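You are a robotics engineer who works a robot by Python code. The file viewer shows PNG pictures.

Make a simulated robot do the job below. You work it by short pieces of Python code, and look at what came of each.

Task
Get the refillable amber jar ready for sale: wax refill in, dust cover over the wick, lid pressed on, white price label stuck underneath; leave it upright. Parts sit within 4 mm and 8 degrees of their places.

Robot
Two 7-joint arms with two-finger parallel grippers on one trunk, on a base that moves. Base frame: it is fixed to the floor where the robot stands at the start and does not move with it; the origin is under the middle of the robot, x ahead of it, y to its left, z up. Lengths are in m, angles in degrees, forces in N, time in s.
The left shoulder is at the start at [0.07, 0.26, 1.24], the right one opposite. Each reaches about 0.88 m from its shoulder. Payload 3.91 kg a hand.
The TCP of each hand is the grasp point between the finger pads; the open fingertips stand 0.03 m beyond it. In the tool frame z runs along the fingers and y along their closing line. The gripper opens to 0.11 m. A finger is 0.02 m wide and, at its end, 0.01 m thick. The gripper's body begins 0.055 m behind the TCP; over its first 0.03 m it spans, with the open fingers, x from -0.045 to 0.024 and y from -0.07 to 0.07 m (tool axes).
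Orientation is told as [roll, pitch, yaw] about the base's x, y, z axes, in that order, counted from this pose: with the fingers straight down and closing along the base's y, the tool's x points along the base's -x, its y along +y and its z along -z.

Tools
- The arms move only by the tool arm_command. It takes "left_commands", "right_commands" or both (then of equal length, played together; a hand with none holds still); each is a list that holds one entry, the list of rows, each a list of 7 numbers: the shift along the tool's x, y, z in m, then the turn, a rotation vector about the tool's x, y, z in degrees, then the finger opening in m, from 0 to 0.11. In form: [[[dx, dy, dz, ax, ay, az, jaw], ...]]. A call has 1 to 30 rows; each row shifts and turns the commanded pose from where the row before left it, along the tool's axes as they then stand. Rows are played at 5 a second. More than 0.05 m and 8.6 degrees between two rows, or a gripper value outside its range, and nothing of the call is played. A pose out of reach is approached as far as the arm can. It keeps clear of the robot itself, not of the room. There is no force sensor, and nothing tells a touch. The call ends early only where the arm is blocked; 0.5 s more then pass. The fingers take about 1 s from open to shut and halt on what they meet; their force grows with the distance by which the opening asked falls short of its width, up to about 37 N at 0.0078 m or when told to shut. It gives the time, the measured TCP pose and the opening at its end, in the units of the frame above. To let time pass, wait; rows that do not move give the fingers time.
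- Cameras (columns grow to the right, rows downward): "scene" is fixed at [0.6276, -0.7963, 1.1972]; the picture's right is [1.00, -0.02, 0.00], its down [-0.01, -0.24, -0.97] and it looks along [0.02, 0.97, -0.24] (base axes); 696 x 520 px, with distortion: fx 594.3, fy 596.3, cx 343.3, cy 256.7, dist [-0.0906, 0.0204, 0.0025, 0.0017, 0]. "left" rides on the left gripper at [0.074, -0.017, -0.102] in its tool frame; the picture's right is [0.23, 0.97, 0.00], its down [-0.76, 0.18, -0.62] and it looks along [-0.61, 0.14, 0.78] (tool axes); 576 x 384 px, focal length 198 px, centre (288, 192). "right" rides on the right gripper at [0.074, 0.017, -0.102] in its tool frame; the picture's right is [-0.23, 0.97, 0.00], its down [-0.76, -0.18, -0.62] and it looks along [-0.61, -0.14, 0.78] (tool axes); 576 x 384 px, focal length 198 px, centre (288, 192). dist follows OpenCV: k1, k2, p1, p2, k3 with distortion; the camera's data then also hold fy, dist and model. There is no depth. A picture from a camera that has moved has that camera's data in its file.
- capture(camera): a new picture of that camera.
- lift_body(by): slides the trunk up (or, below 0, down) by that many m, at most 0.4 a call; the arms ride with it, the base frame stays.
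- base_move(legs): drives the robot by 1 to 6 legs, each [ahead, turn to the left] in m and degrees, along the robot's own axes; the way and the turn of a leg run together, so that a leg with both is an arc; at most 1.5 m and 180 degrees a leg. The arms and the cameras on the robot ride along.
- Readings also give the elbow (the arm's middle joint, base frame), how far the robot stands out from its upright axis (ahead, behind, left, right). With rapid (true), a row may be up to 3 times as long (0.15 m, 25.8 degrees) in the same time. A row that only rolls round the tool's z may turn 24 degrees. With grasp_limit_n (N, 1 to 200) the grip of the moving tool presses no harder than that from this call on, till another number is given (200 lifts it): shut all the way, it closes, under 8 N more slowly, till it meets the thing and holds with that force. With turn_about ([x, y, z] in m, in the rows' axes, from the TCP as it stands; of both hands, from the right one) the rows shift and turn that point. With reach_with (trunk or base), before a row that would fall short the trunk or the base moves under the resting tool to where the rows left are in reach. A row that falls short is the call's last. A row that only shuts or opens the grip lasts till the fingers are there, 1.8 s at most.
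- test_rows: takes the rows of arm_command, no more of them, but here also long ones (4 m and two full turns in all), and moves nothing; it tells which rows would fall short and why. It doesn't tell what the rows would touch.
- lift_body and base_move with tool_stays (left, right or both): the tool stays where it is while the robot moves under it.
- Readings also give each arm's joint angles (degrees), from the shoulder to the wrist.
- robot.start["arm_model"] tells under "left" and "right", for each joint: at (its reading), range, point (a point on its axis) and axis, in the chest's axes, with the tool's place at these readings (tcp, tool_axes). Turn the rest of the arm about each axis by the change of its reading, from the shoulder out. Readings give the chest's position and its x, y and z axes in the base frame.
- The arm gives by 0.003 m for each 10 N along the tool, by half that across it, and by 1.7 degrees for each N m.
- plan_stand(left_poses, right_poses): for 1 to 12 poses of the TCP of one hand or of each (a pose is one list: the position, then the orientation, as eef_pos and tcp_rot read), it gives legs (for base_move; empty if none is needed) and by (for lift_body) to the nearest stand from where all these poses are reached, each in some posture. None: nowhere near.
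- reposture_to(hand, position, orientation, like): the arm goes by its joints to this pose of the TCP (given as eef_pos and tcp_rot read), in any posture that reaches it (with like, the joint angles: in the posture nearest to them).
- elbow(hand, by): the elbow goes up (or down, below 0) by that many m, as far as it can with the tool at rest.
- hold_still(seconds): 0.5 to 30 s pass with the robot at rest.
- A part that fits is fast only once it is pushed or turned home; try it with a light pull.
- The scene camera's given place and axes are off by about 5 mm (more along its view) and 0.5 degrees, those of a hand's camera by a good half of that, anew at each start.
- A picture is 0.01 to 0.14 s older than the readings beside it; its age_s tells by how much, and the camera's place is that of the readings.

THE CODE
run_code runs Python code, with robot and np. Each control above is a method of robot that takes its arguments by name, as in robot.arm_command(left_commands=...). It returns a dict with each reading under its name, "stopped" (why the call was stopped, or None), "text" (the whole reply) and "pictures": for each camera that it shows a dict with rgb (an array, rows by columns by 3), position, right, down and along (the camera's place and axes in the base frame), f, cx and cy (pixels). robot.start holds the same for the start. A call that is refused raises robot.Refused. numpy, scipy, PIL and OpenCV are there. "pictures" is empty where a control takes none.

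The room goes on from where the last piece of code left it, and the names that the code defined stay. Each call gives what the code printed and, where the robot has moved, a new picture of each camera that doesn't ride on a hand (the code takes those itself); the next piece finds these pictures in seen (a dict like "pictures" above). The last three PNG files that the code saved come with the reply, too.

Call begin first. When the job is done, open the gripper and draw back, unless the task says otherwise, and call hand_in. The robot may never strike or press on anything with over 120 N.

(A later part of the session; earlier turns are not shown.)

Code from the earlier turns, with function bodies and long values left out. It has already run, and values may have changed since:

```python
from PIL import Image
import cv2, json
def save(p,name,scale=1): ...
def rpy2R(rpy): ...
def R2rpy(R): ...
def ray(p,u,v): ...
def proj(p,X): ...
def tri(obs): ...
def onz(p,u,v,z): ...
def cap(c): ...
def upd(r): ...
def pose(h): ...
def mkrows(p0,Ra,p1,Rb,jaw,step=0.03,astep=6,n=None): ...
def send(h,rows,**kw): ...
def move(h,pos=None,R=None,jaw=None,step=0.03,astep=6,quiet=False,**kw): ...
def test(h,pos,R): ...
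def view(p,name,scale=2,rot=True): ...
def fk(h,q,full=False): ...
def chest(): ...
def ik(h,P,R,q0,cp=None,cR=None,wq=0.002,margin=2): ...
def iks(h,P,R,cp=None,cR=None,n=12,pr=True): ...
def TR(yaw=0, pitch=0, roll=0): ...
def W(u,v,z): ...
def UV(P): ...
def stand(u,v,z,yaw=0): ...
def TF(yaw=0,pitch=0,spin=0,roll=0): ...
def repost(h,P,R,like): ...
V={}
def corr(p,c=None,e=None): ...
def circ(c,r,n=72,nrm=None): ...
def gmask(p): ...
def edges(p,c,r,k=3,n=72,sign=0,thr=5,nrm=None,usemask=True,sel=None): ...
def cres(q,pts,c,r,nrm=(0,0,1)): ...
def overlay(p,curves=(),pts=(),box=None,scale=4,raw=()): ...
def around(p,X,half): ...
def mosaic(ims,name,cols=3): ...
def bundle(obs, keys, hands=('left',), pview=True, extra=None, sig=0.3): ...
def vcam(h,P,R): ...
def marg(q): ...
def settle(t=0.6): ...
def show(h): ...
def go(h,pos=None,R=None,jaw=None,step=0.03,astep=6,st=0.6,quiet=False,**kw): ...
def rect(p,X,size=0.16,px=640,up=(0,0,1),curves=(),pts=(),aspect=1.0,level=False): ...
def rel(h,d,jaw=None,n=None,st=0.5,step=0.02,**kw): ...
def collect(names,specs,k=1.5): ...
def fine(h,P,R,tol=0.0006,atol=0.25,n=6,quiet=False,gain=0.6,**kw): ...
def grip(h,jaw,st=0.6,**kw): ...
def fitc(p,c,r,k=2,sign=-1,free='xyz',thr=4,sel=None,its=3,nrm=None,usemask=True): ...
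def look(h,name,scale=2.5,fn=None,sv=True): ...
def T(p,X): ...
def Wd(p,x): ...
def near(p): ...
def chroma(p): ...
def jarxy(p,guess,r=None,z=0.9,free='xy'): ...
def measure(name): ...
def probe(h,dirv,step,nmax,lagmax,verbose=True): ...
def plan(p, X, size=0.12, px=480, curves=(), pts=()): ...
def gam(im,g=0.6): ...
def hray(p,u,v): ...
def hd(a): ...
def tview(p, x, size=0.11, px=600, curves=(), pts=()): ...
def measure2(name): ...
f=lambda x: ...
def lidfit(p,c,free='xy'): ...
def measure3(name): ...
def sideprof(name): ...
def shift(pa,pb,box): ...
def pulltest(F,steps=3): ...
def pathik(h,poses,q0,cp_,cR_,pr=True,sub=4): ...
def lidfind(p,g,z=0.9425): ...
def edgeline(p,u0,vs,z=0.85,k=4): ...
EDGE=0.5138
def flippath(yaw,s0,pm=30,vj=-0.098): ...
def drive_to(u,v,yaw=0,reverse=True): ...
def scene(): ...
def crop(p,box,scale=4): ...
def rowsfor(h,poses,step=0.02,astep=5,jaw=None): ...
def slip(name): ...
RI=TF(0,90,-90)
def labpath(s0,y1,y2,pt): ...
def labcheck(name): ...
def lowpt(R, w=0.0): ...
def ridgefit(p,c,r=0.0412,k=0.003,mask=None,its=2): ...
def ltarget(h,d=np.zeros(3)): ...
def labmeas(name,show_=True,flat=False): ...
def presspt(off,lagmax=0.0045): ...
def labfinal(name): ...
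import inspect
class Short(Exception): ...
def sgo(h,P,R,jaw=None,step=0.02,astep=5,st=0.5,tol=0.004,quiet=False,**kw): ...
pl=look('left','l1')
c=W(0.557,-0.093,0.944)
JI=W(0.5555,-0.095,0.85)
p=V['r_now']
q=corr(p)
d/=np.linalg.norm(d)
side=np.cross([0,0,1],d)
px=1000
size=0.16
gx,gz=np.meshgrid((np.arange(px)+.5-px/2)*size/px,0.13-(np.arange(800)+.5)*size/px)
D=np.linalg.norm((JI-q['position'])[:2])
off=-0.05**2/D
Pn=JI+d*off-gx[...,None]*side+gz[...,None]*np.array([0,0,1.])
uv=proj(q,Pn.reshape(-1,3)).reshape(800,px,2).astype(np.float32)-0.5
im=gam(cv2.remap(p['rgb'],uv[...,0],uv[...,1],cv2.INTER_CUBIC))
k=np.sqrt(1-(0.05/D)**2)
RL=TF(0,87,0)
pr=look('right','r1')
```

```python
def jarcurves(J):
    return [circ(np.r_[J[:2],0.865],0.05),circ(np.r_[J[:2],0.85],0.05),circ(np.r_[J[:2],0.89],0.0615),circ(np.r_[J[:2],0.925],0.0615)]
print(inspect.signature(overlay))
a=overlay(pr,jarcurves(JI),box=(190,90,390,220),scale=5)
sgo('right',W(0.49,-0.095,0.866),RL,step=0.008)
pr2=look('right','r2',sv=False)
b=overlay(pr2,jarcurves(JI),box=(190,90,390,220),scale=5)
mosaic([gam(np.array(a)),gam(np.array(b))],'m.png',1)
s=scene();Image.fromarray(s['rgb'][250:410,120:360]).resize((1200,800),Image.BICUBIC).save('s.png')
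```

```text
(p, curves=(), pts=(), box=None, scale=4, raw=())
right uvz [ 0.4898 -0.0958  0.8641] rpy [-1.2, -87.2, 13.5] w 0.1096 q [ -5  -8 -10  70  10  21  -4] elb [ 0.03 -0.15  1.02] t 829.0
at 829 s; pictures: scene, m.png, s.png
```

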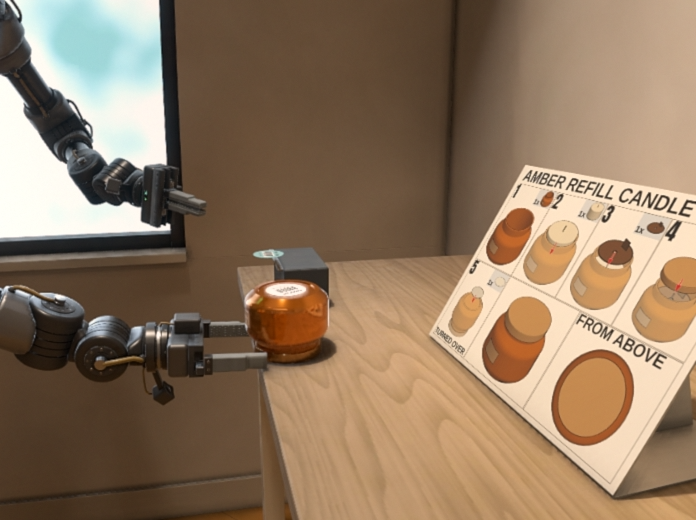

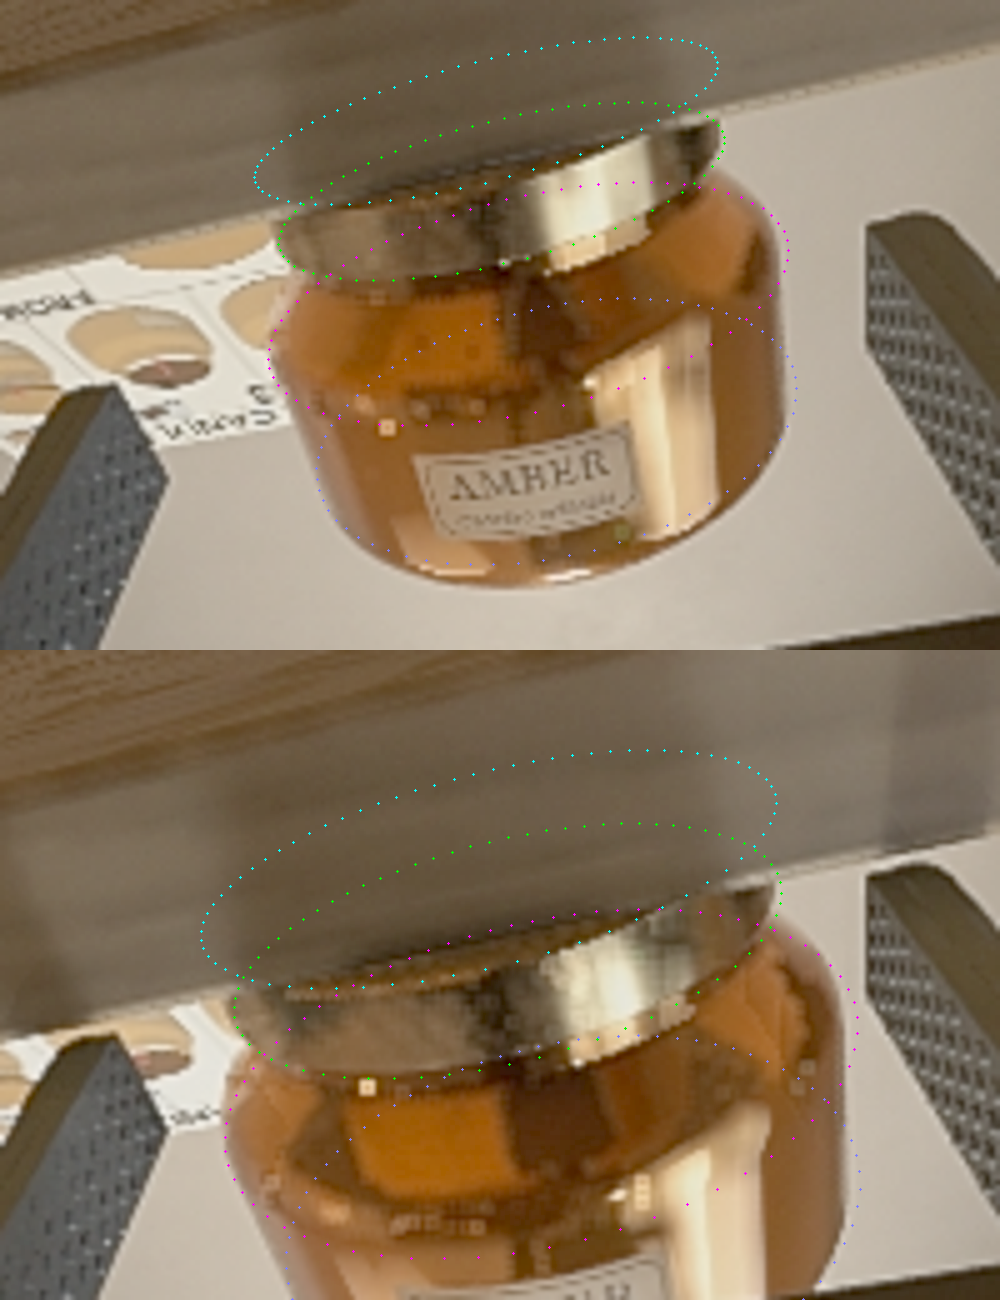

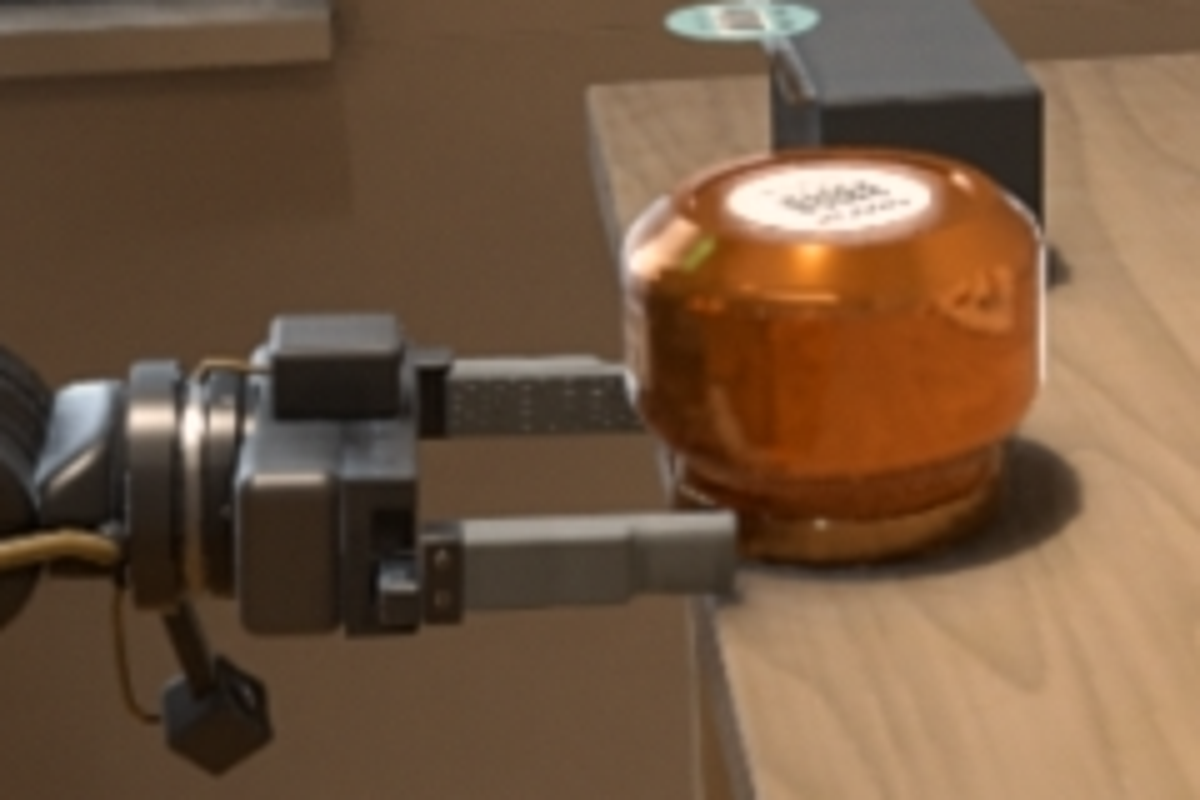

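```python
s0=scene()
sgo('right',W(0.515,-0.0957,0.8655),RL,step=0.006)
sgo('right',W(0.537,-0.0957,0.8640),RL,step=0.005)
pr2=look('right','r2',sv=False)
b=overlay(pr2,jarcurves(JI),box=(170,80,410,230),scale=5)
s=scene()
mosaic([gam(np.array(b)),np.array(Image.fromarray(s['rgb'][260:410,120:360]).resize((1200,750),Image.BICUBIC))],'m.png',1)
print(shift(s0,s,(255,278,330,325)))
```

```text
right uvz [ 0.5141 -0.0975  0.8648] rpy [1.0, -86.6, 11.3] w 0.1096 q [-1 -8 -9 67 10 20 -4] elb [ 0.06 -0.15  1.02] t 830.9
right uvz [ 0.5377 -0.0929  0.8643] rpy [-1.2, -87.2, 13.4] w 0.1096 q [ 3 -8 -9 62 10 22 -4] elb [ 0.08 -0.14  1.02] t 832.8
[-0.01  0.03]
at 833 s; pictures: scene, m.png
```

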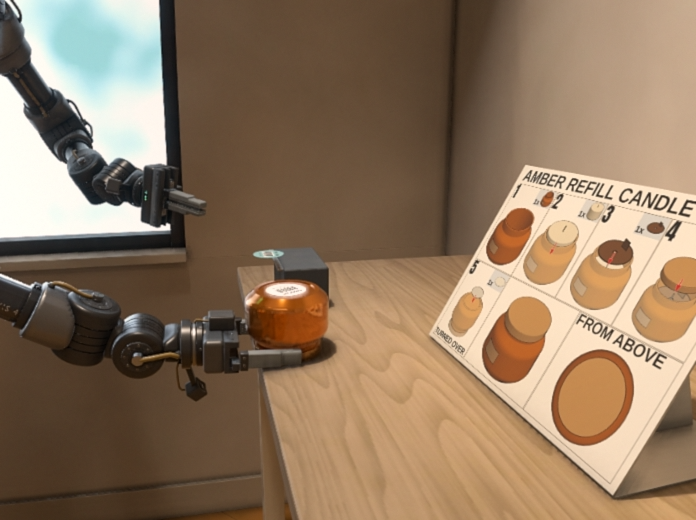

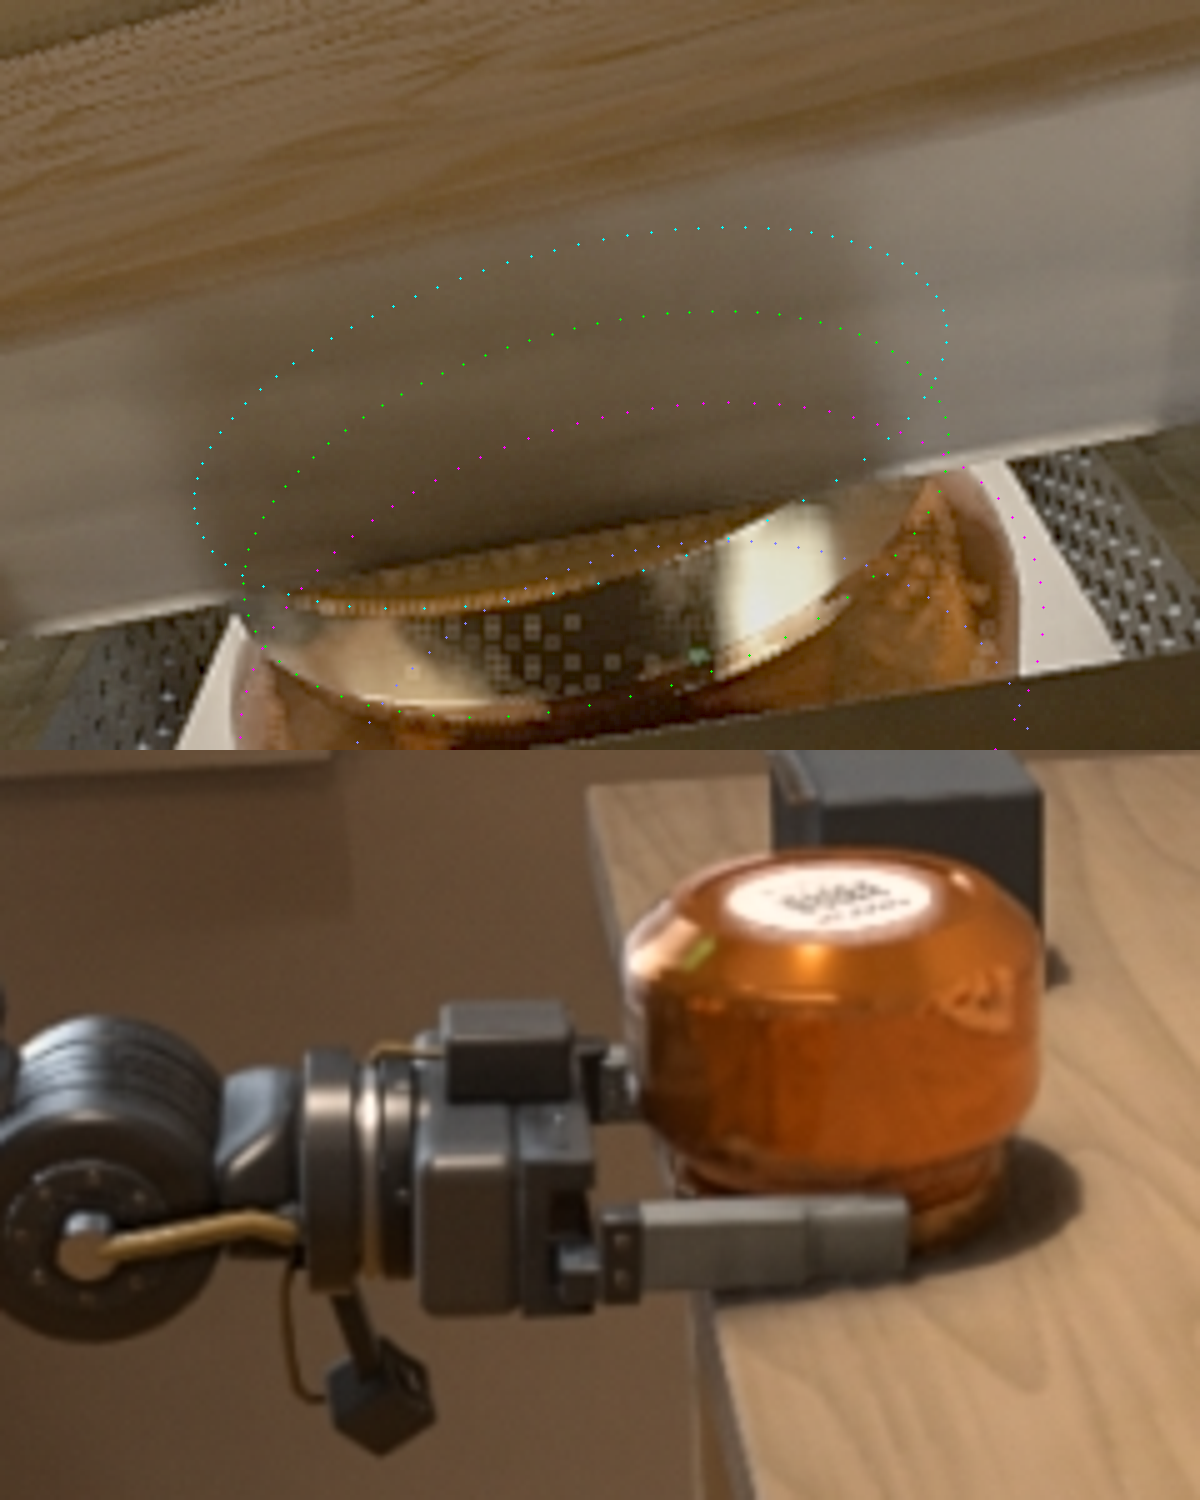

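```python
rel('right',W(0,-0.002,-0.0008));show('right')
grip('right',0.105,grasp_limit_n=5)
grip('right',0.09,st=1.0,grasp_limit_n=5)
show('right')
s=scene();print(shift(s0,s,(255,278,330,325)))
pr2=look('right','r2',sv=False)
b=overlay(pr2,jarcurves(JI),box=(170,80,410,230),scale=5)
mosaic([gam(np.array(b)),np.array(Image.fromarray(s['rgb'][260:410,120:360]).resize((1200,750),Image.BICUBIC))],'m.png',1)
```

```text
right uvz [ 0.5364 -0.0952  0.8628] rpy [-1.3, -87.2, 13.6] w 0.1096 q [ 3 -8 -9 62 10 22 -4] elb [ 0.08 -0.15  1.03] t 834.0
width 0.1059
width 0.1025
right uvz [ 0.5375 -0.0948  0.8634] rpy [-3.5, -87.2, 15.7] w 0.1025 q [ 3 -8 -8 62 10 22 -4] elb [ 0.08 -0.14  1.03] t 837.7
[-0.13 -0.22]
at 838 s; pictures: scene, m.png
```

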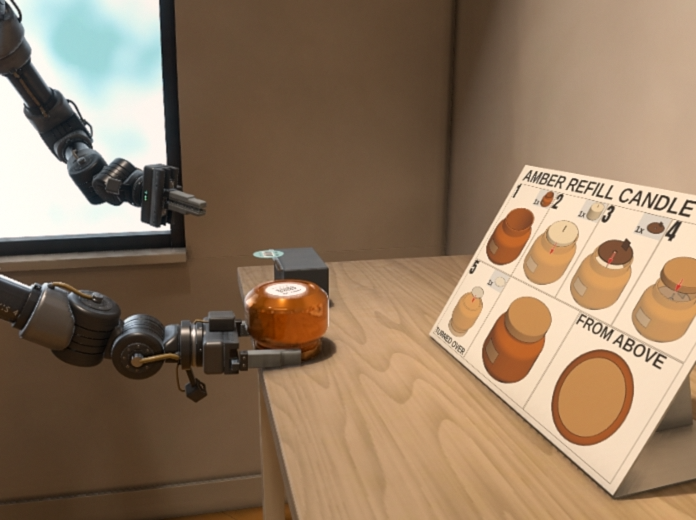

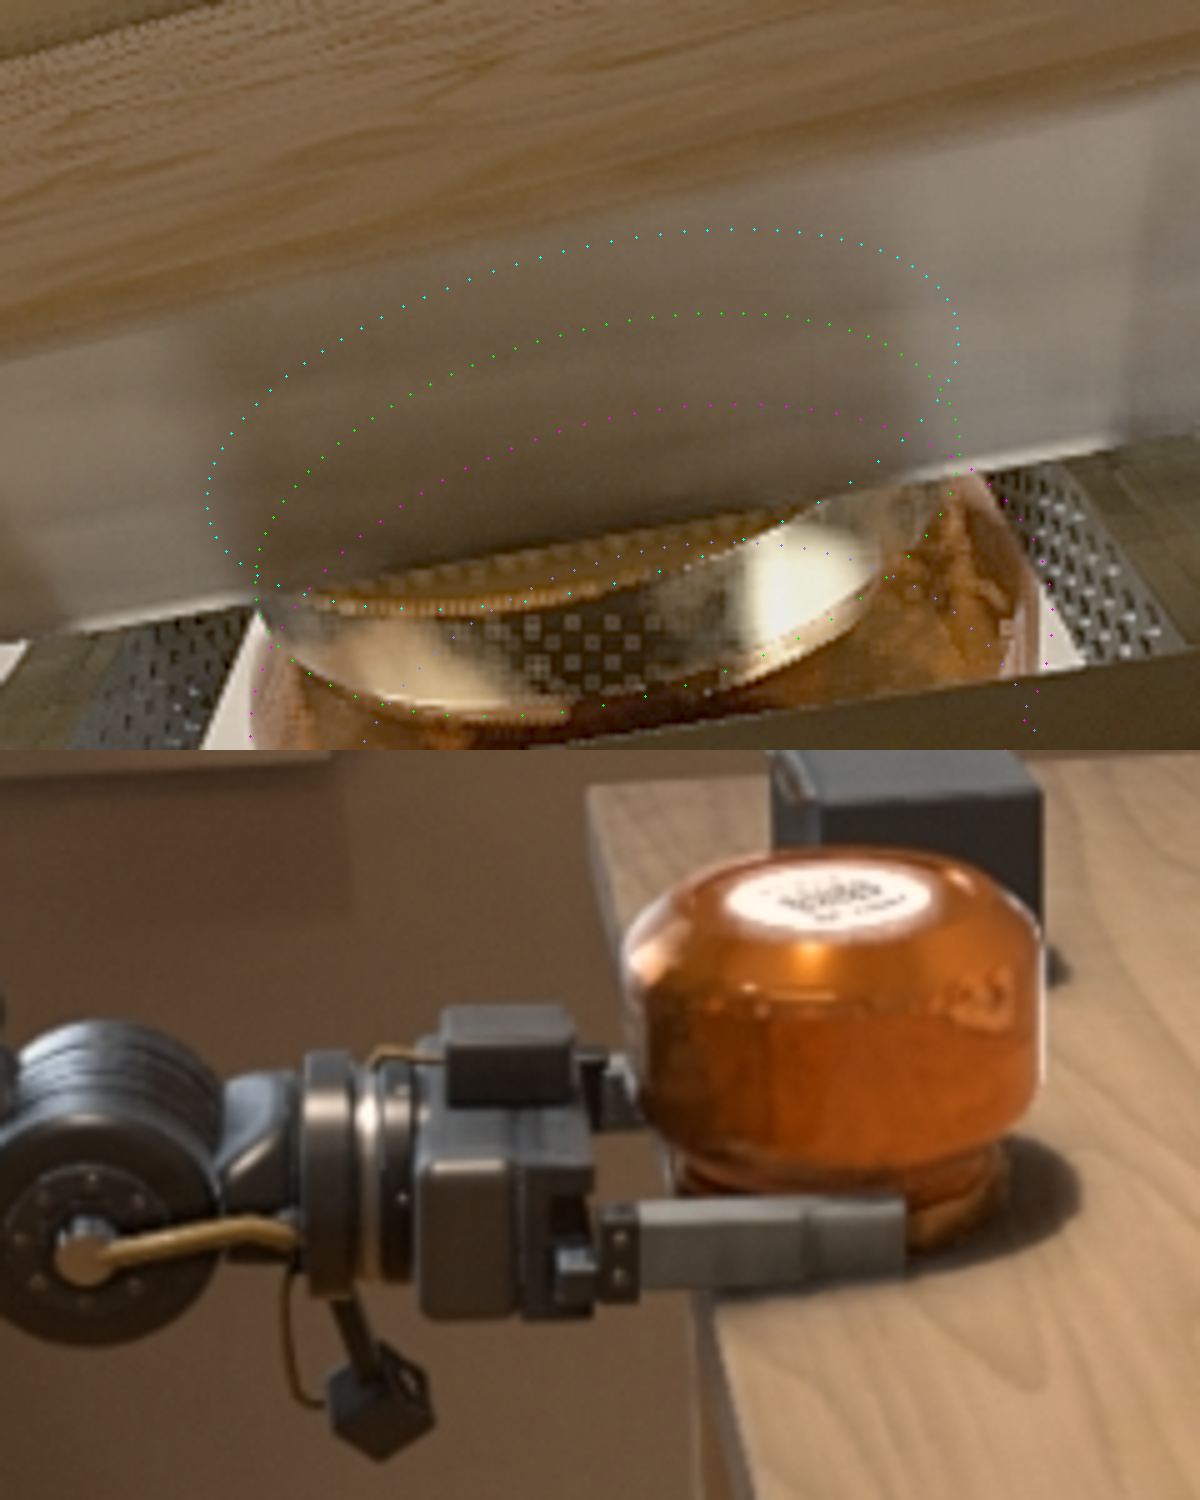

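```python
grip('right',0.09,st=0.8,grasp_limit_n=7)
s1=scene();Pg=pose('right')[0]
rel('right',W(-0.008,0,0.0),n=6);show('right')
s=scene();print(shift(s1,s,(255,280,325,320)),UV(pose('right')[0]-Pg))
def spx(P):
    s_=seen['scene'] if 'scene' in seen else s
    X=np.array(P)-np.array(s_['position']);return np.array([594.3*(X@s_['right'])/(X@s_['along'])+343.3,596.3*(X@s_['down'])/(X@s_['along'])+256.7])
print(spx(W(0.5555-0.008,-0.095,0.92))-spx(W(0.5555,-0.095,0.92)))
pr2=look('right','r2',sv=False)
J2=JI+W(-0.008,0,0)
b=overlay(pr2,jarcurves(J2),box=(170,80,410,230),scale=5)
mosaic([gam(np.array(b)),np.array(Image.fromarray(s['rgb'][260:410,120:360]).resize((1200,750),Image.BICUBIC))],'m.png',1)
```

```text
width 0.1025
right uvz [ 0.5304 -0.0957  0.8633] rpy [-2.8, -87.1, 15.1] w 0.1025 q [ 1 -8 -9 64 10 22 -4] elb [ 0.07 -0.15  1.03] t 841.0
[-4.61  0.55] [-0.0072 -0.0009 -0.0001]
[-5.4862  0.4153]
at 841 s; pictures: scene, m.png
```

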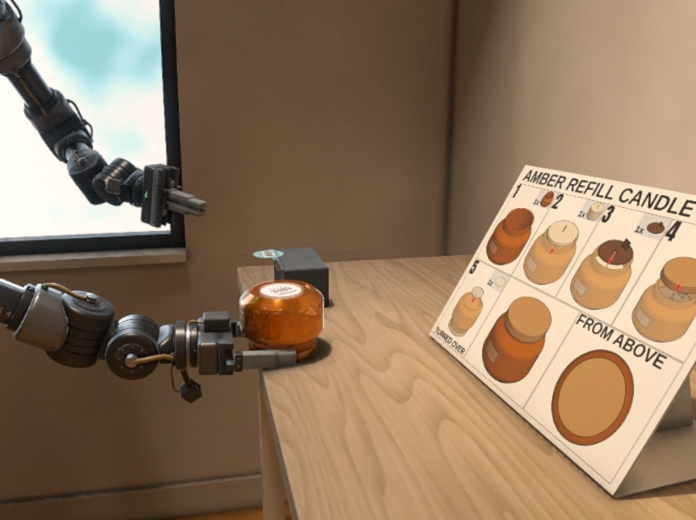

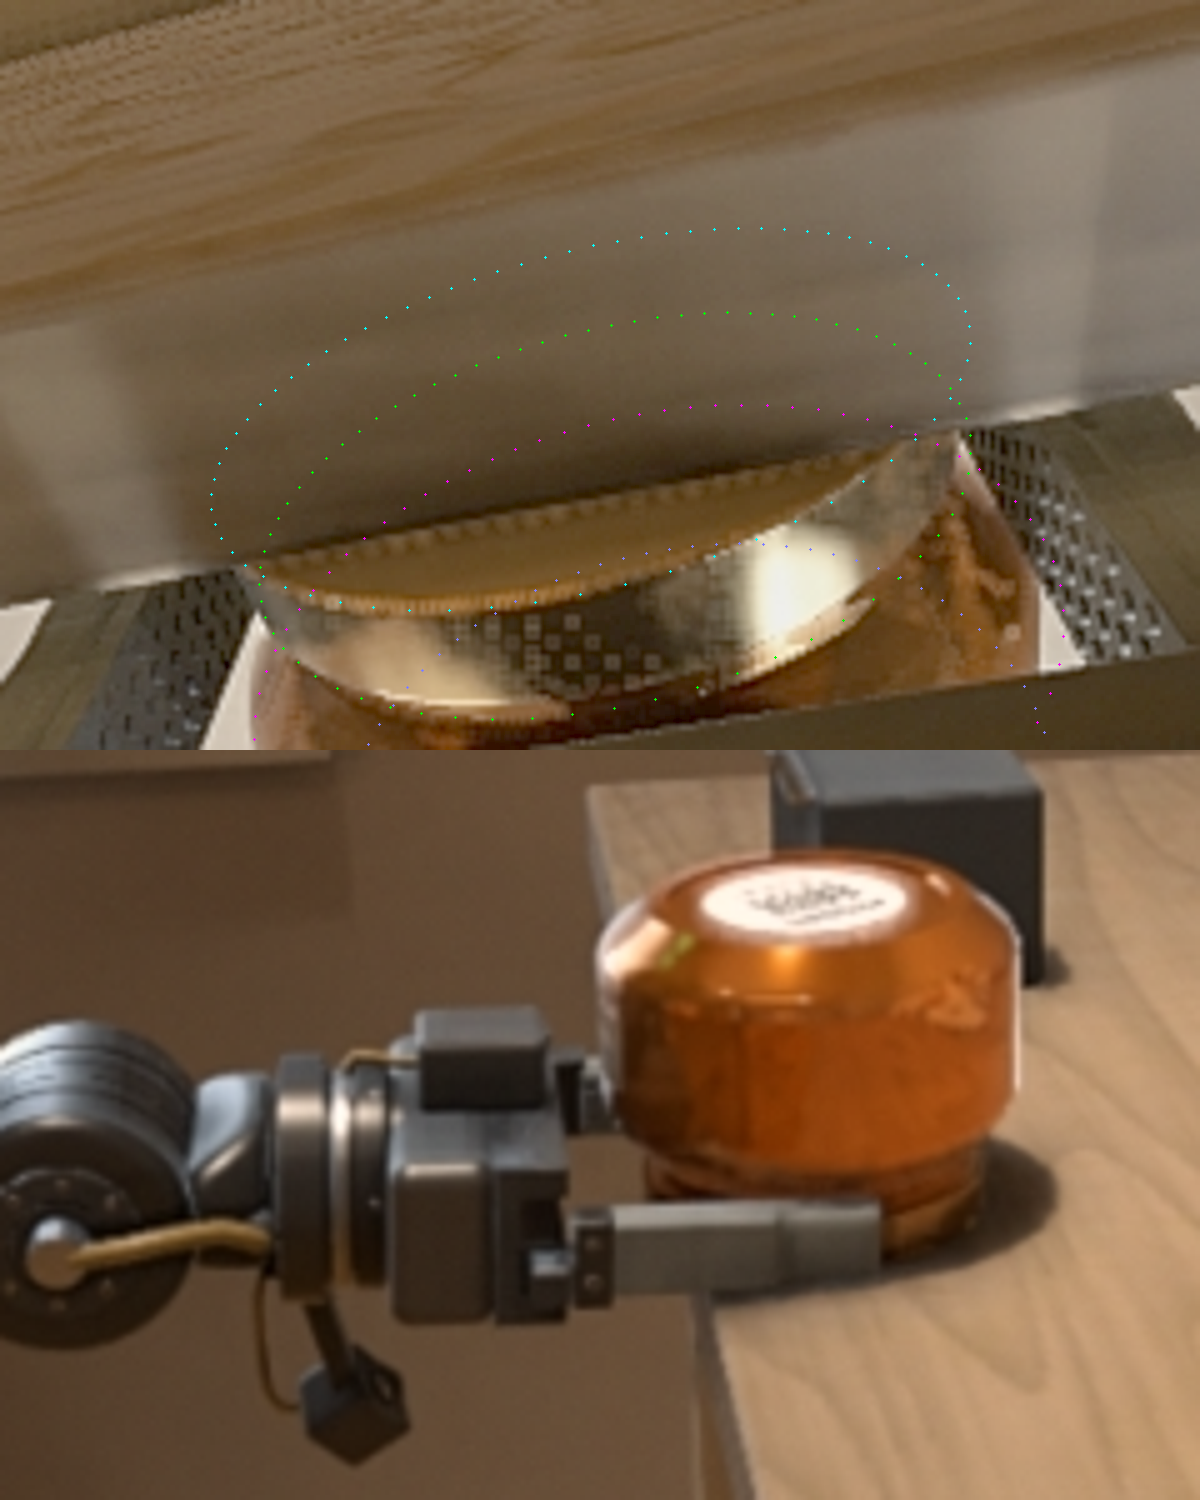

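```python
rel('right',W(-0.011,0,0.0),n=8);show('right')
s=scene();sh=shift(s1,s,(255,280,325,320));print(sh,UV(pose('right')[0]-Pg),'jar u',0.5555+sh[0]/5.486*0.008)
pr2=look('right','r2',sv=False)
J2=JI+W(sh[0]/5.486*0.008,-0.001,0)
b=overlay(pr2,jarcurves(J2)+[np.array([W(EDGE,v,0.85) for v in np.linspace(-0.2,0,60)])],box=(170,80,410,230),scale=5)
mosaic([gam(np.array(b)),np.array(Image.fromarray(s['rgb'][260:410,120:360]).resize((1200,750),Image.BICUBIC))],'m.png',1)
```

```text
right uvz [ 0.5184 -0.0956  0.8638] rpy [-1.6, -87.1, 13.6] w 0.1025 q [ 0 -8 -9 66 10 22 -4] elb [ 0.06 -0.14  1.02] t 843.4
[-12.37   0.81] [-0.0191 -0.0008  0.0004] jar u 0.5374613561793656
at 843 s; pictures: scene, m.png
```

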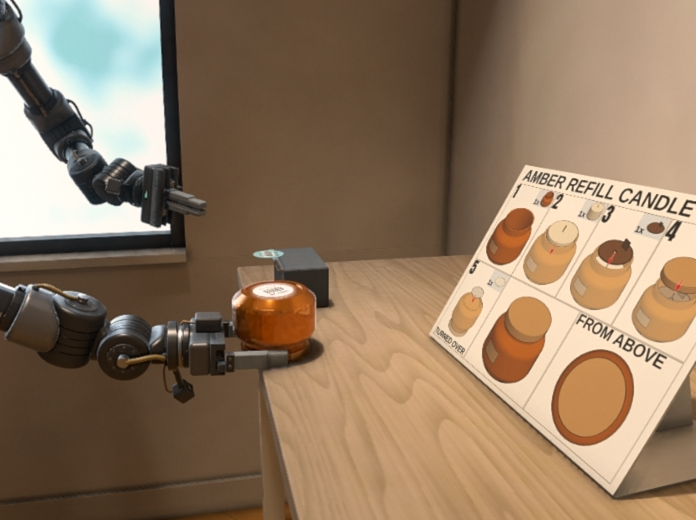

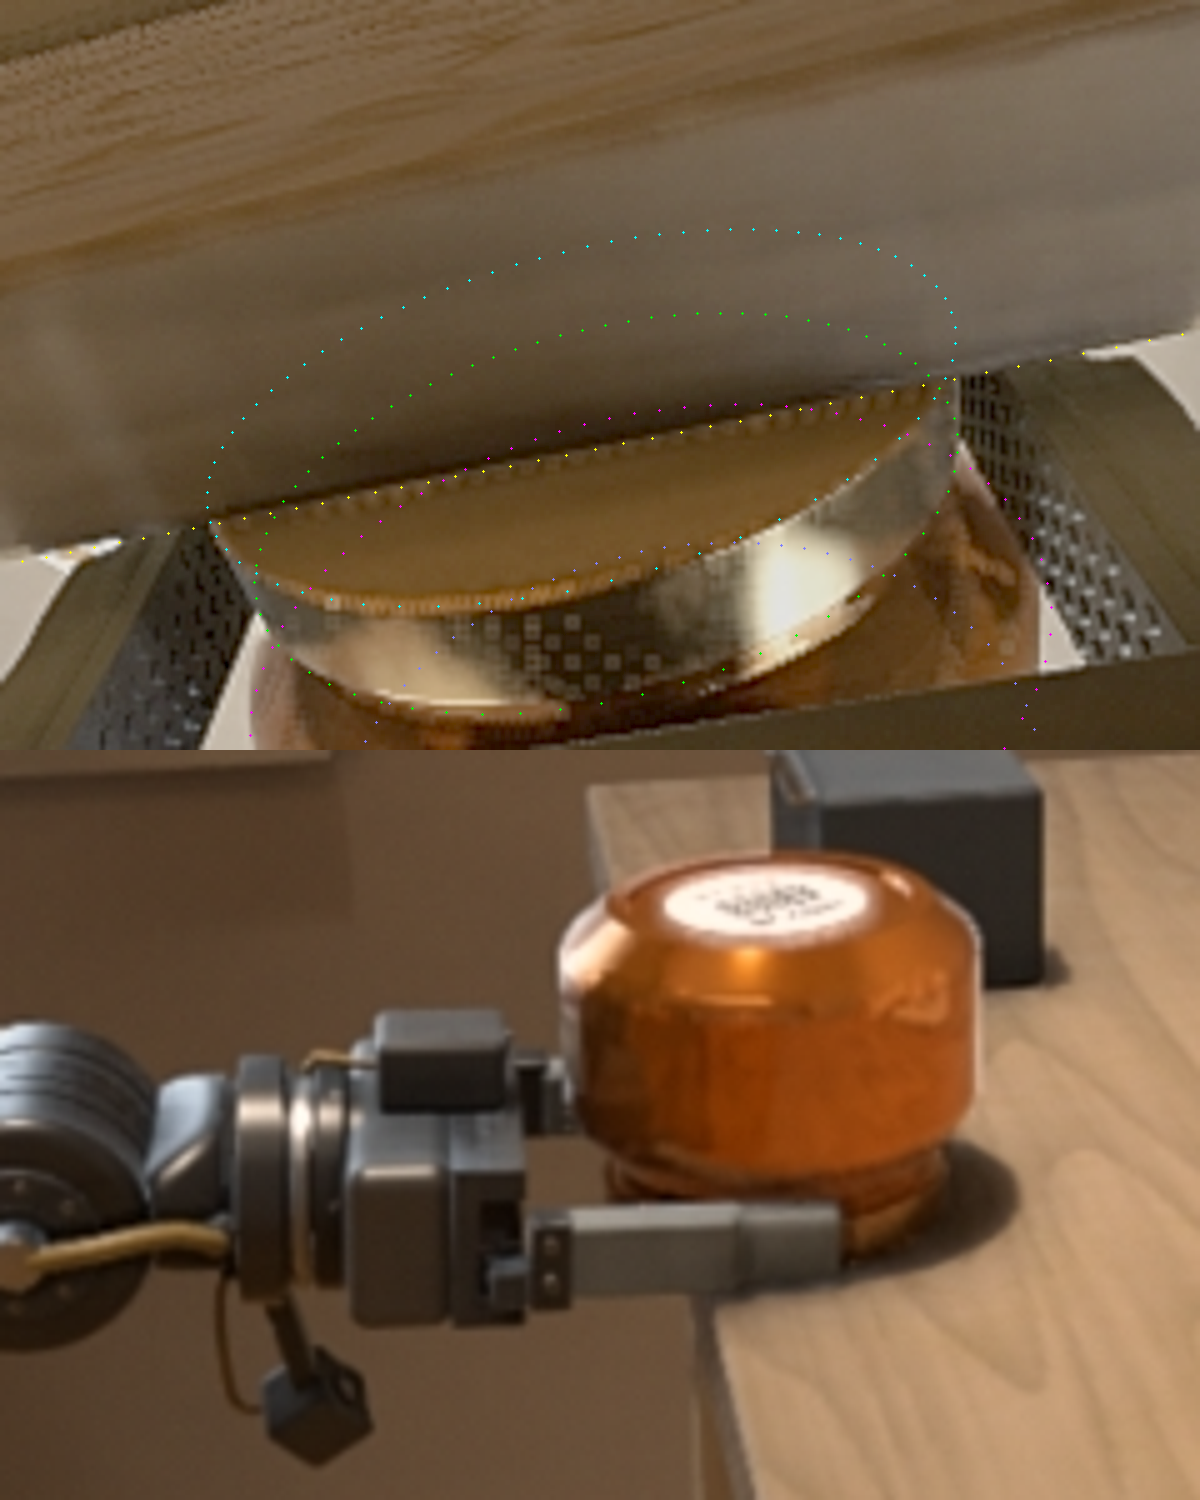

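```python
s2=scene()
grip('right',0.11,st=0.8,grasp_limit_n=200)
rel('right',W(-0.04,0,0.0015),n=8)
sgo('right',W(0.42,-0.096,0.868),RL,step=0.012)
s=scene();print('jar shift',shift(s2,s,(243,283,312,320)))
sgo('right',W(0.415,-0.096,0.8975),RI,astep=6)
test('right',W(0.4805,-0.096,0.8975),RI)
pr=look('right','r1',sv=False)
s=scene();print('jar shift',shift(s2,s,(243,283,312,320)))
Image.fromarray(gam(np.array(overlay(pr,jarcurves(J2),box=(180,20,420,220),scale=5)))).save('m.png')
```

```text
width 0.1098
right uvz [ 0.4207 -0.0977  0.8675] rpy [-1.5, -87.2, 13.7] w 0.1098 q [-15  -7 -11  80  10  22  -5] elb [-0.03 -0.15  1.03] t 849.5
jar shift [-0.11  0.06]
right uvz [ 0.4152 -0.096   0.8979] rpy [-89.8, -0.3, 102.2] w 0.1098 q [-13   4 -32  84  34  17 -83] elb [-0.03 -0.21  1.02] t 853.4
every row is in reach
jar shift [-0.04  0.06]
at 853 s; pictures: scene, m.png
```

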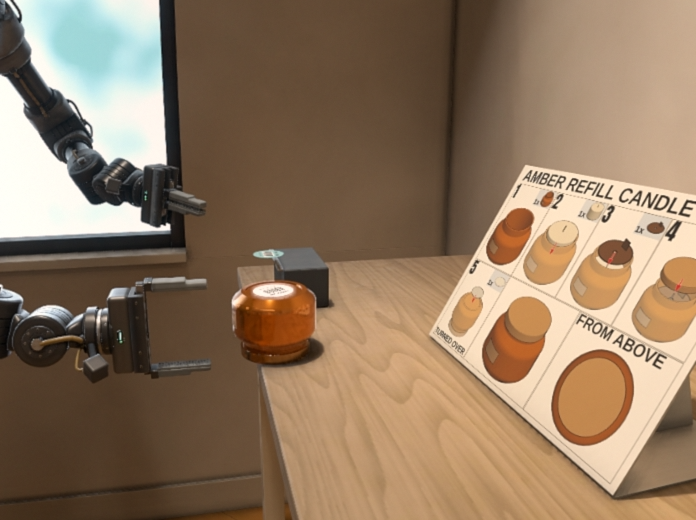

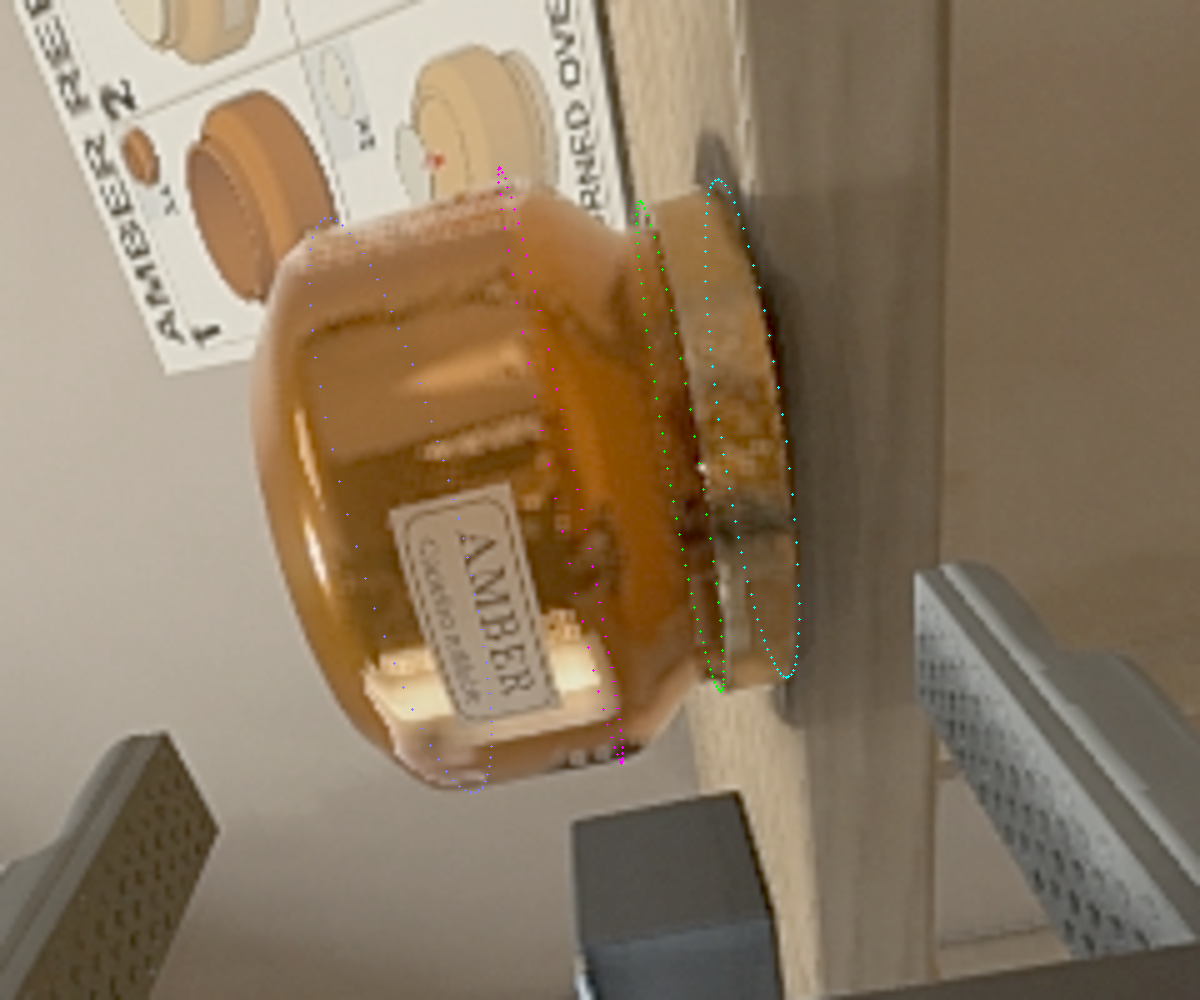

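```python
G0=W(0.4805,-0.0955,0.8975)
sgo('right',W(0.45,-0.0955,0.8975),RI,step=0.008)
sgo('right',W(0.4795,-0.0955,0.8975),RI,step=0.005)
fine('right',G0,RI,tol=0.0009,n=4,gain=0.5)
show('right')
pr=look('right','r1',sv=False)
s=scene();print('jar shift',shift(s2,s,(250,295,312,325)))
mosaic([gam(np.array(overlay(pr,jarcurves(J2),box=(150,10,450,260),scale=4))),np.array(Image.fromarray(s['rgb'][250:400,120:360]).resize((1200,750),Image.BICUBIC))],'m.png',1)
```

```text
right uvz [ 0.4501 -0.0949  0.8983] rpy [-90.4, -0.2, 102.3] w 0.1098 q [ -8   2 -31  80  32  17 -82] elb [ 0.01 -0.2   1.02] t 855.3
right uvz [ 0.4797 -0.095   0.8986] rpy [-89.8, 0.2, 102.2] w 0.1098 q [ -4   2 -30  77  31  15 -82] elb [ 0.03 -0.2   1.02] t 857.4
fine 3 err mm [-0.3  0.1  1.1] deg [-0.37 -0.18 -0.2 ]
right uvz [ 0.4802 -0.0953  0.8986] rpy [-90.1, 0.4, 102.1] w 0.1098 q [ -4   2 -30  76  32  16 -82] elb [ 0.03 -0.2   1.02] t 861.8
jar shift [0.16 0.05]
at 862 s; pictures: scene, m.png
```

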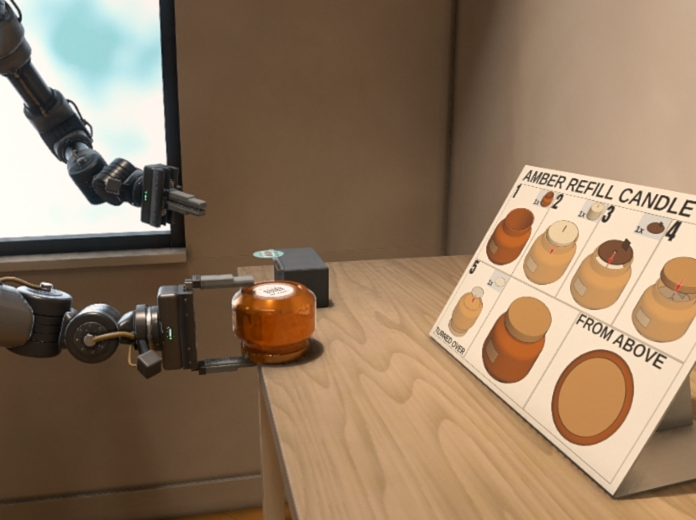

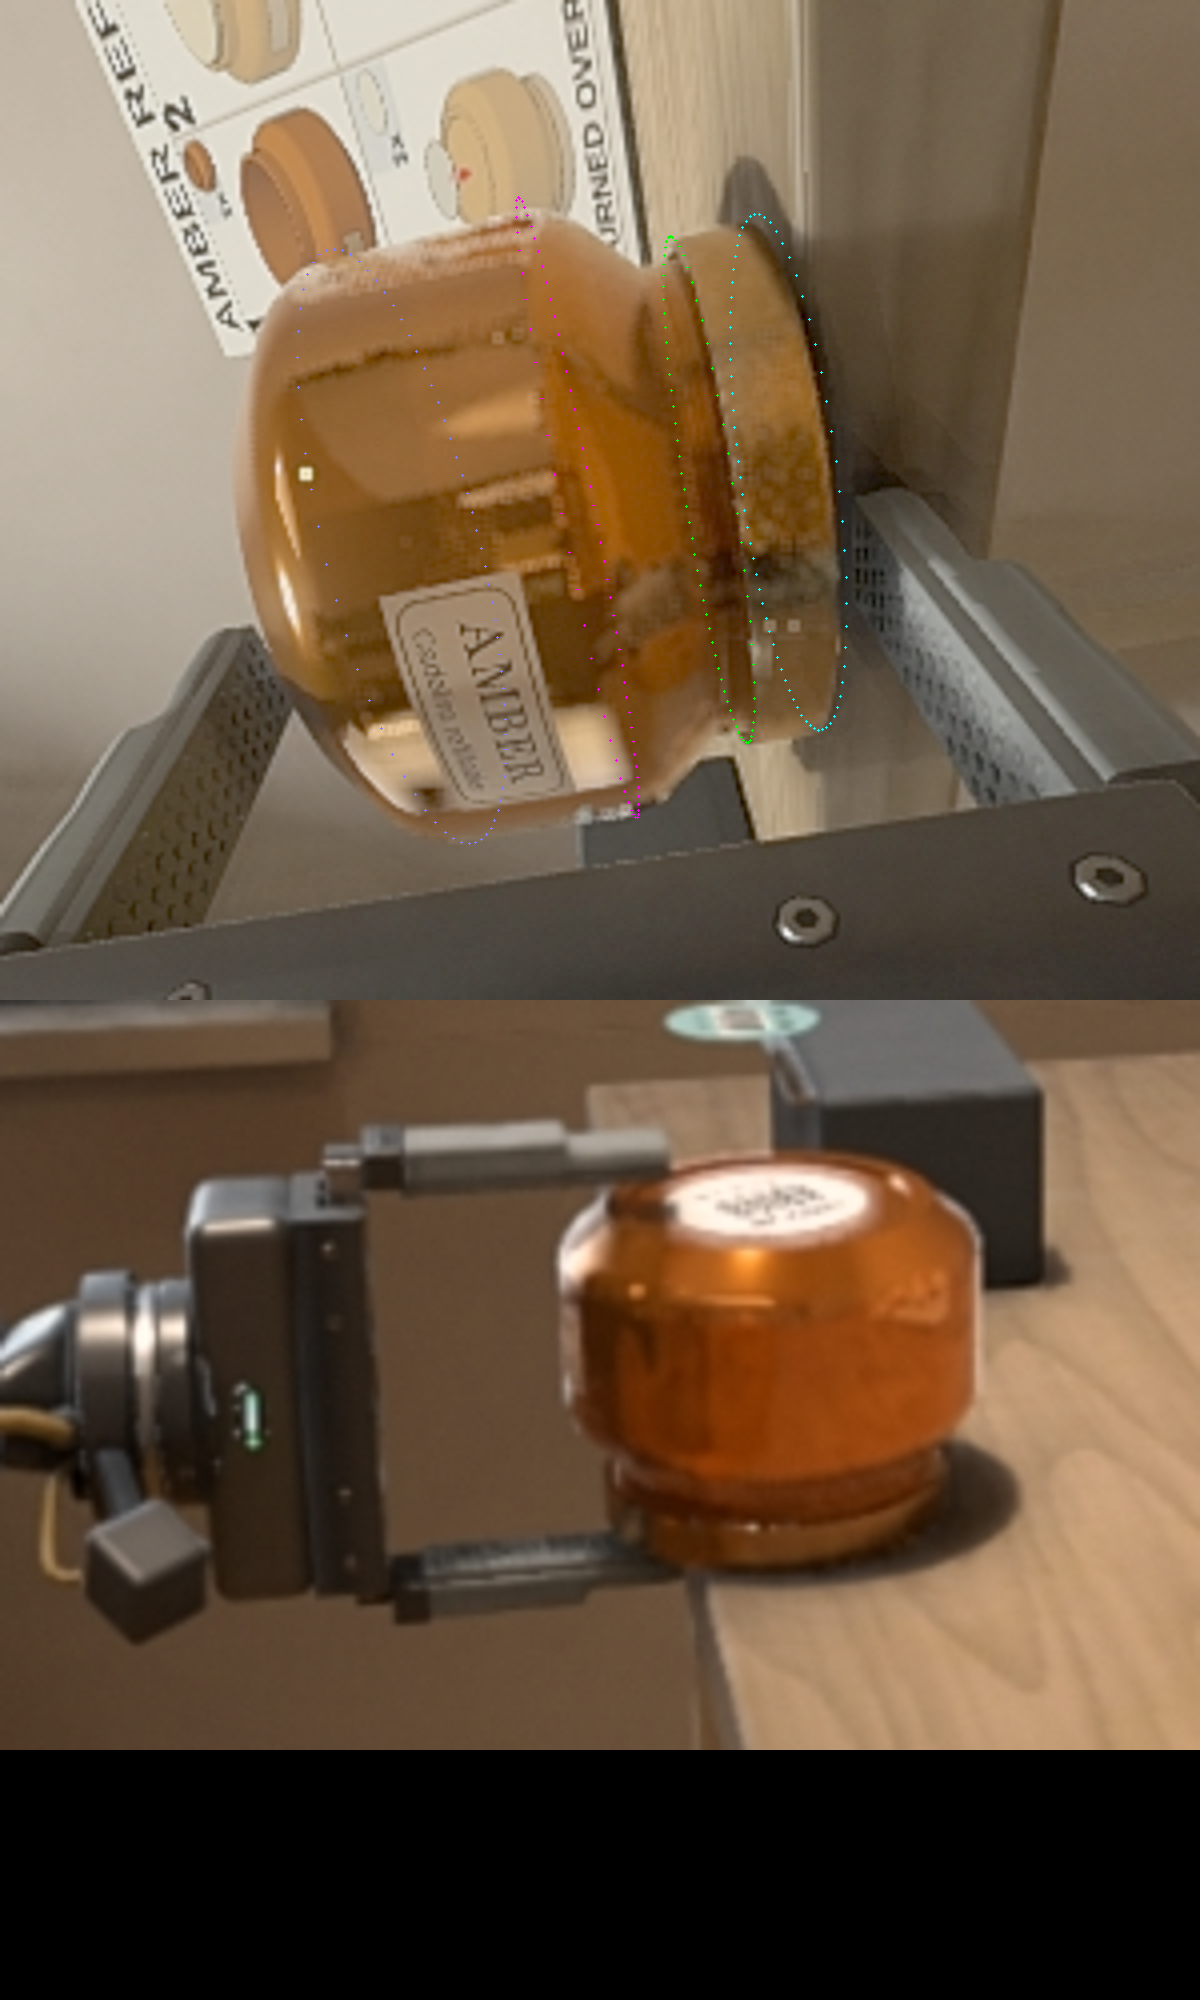

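```python
rel('right',[0,0,-0.0007]);show('right')
grip('right',0.101)
grip('right',0.0,st=1.0,grasp_limit_n=6)
grip('right',0.0,st=0.8,grasp_limit_n=200)
show('right')
look('right','q0',sv=False)
rel('right',[0,0,0.012],n=6);show('right')
slip('q1')
s=scene()
mosaic([gam(np.array(overlay(V['q0'],box=(150,10,450,260),scale=3))),gam(np.array(overlay(V['q1'],box=(150,10,450,260),scale=3))),np.array(Image.fromarray(s['rgb'][240:400,150:350]).resize((900,720),Image.BICUBIC))],'m.png',2)
```

```text
right uvz [ 0.4802 -0.0947  0.897 ] rpy [-90.1, 0.4, 102.1] w 0.1098 q [ -4   2 -30  76  32  16 -82] elb [ 0.03 -0.2   1.02] t 862.8
width 0.101
width 0.0938
width 0.0931
right uvz [ 0.48   -0.0954  0.897 ] rpy [-90.1, 0.4, 102.1] w 0.0931 q [ -4   2 -30  76  32  16 -82] elb [ 0.03 -0.2   1.02] t 871.7
right uvz [ 0.4816 -0.0973  0.9081] rpy [-89.3, 0.2, 102.1] w 0.0931 q [ -5   2 -30  80  31  12 -83] elb [ 0.03 -0.2   1.02] t 874.0
   slip px [0.11 0.04] 0.0931
at 875 s; pictures: scene, right.png, m.png
```

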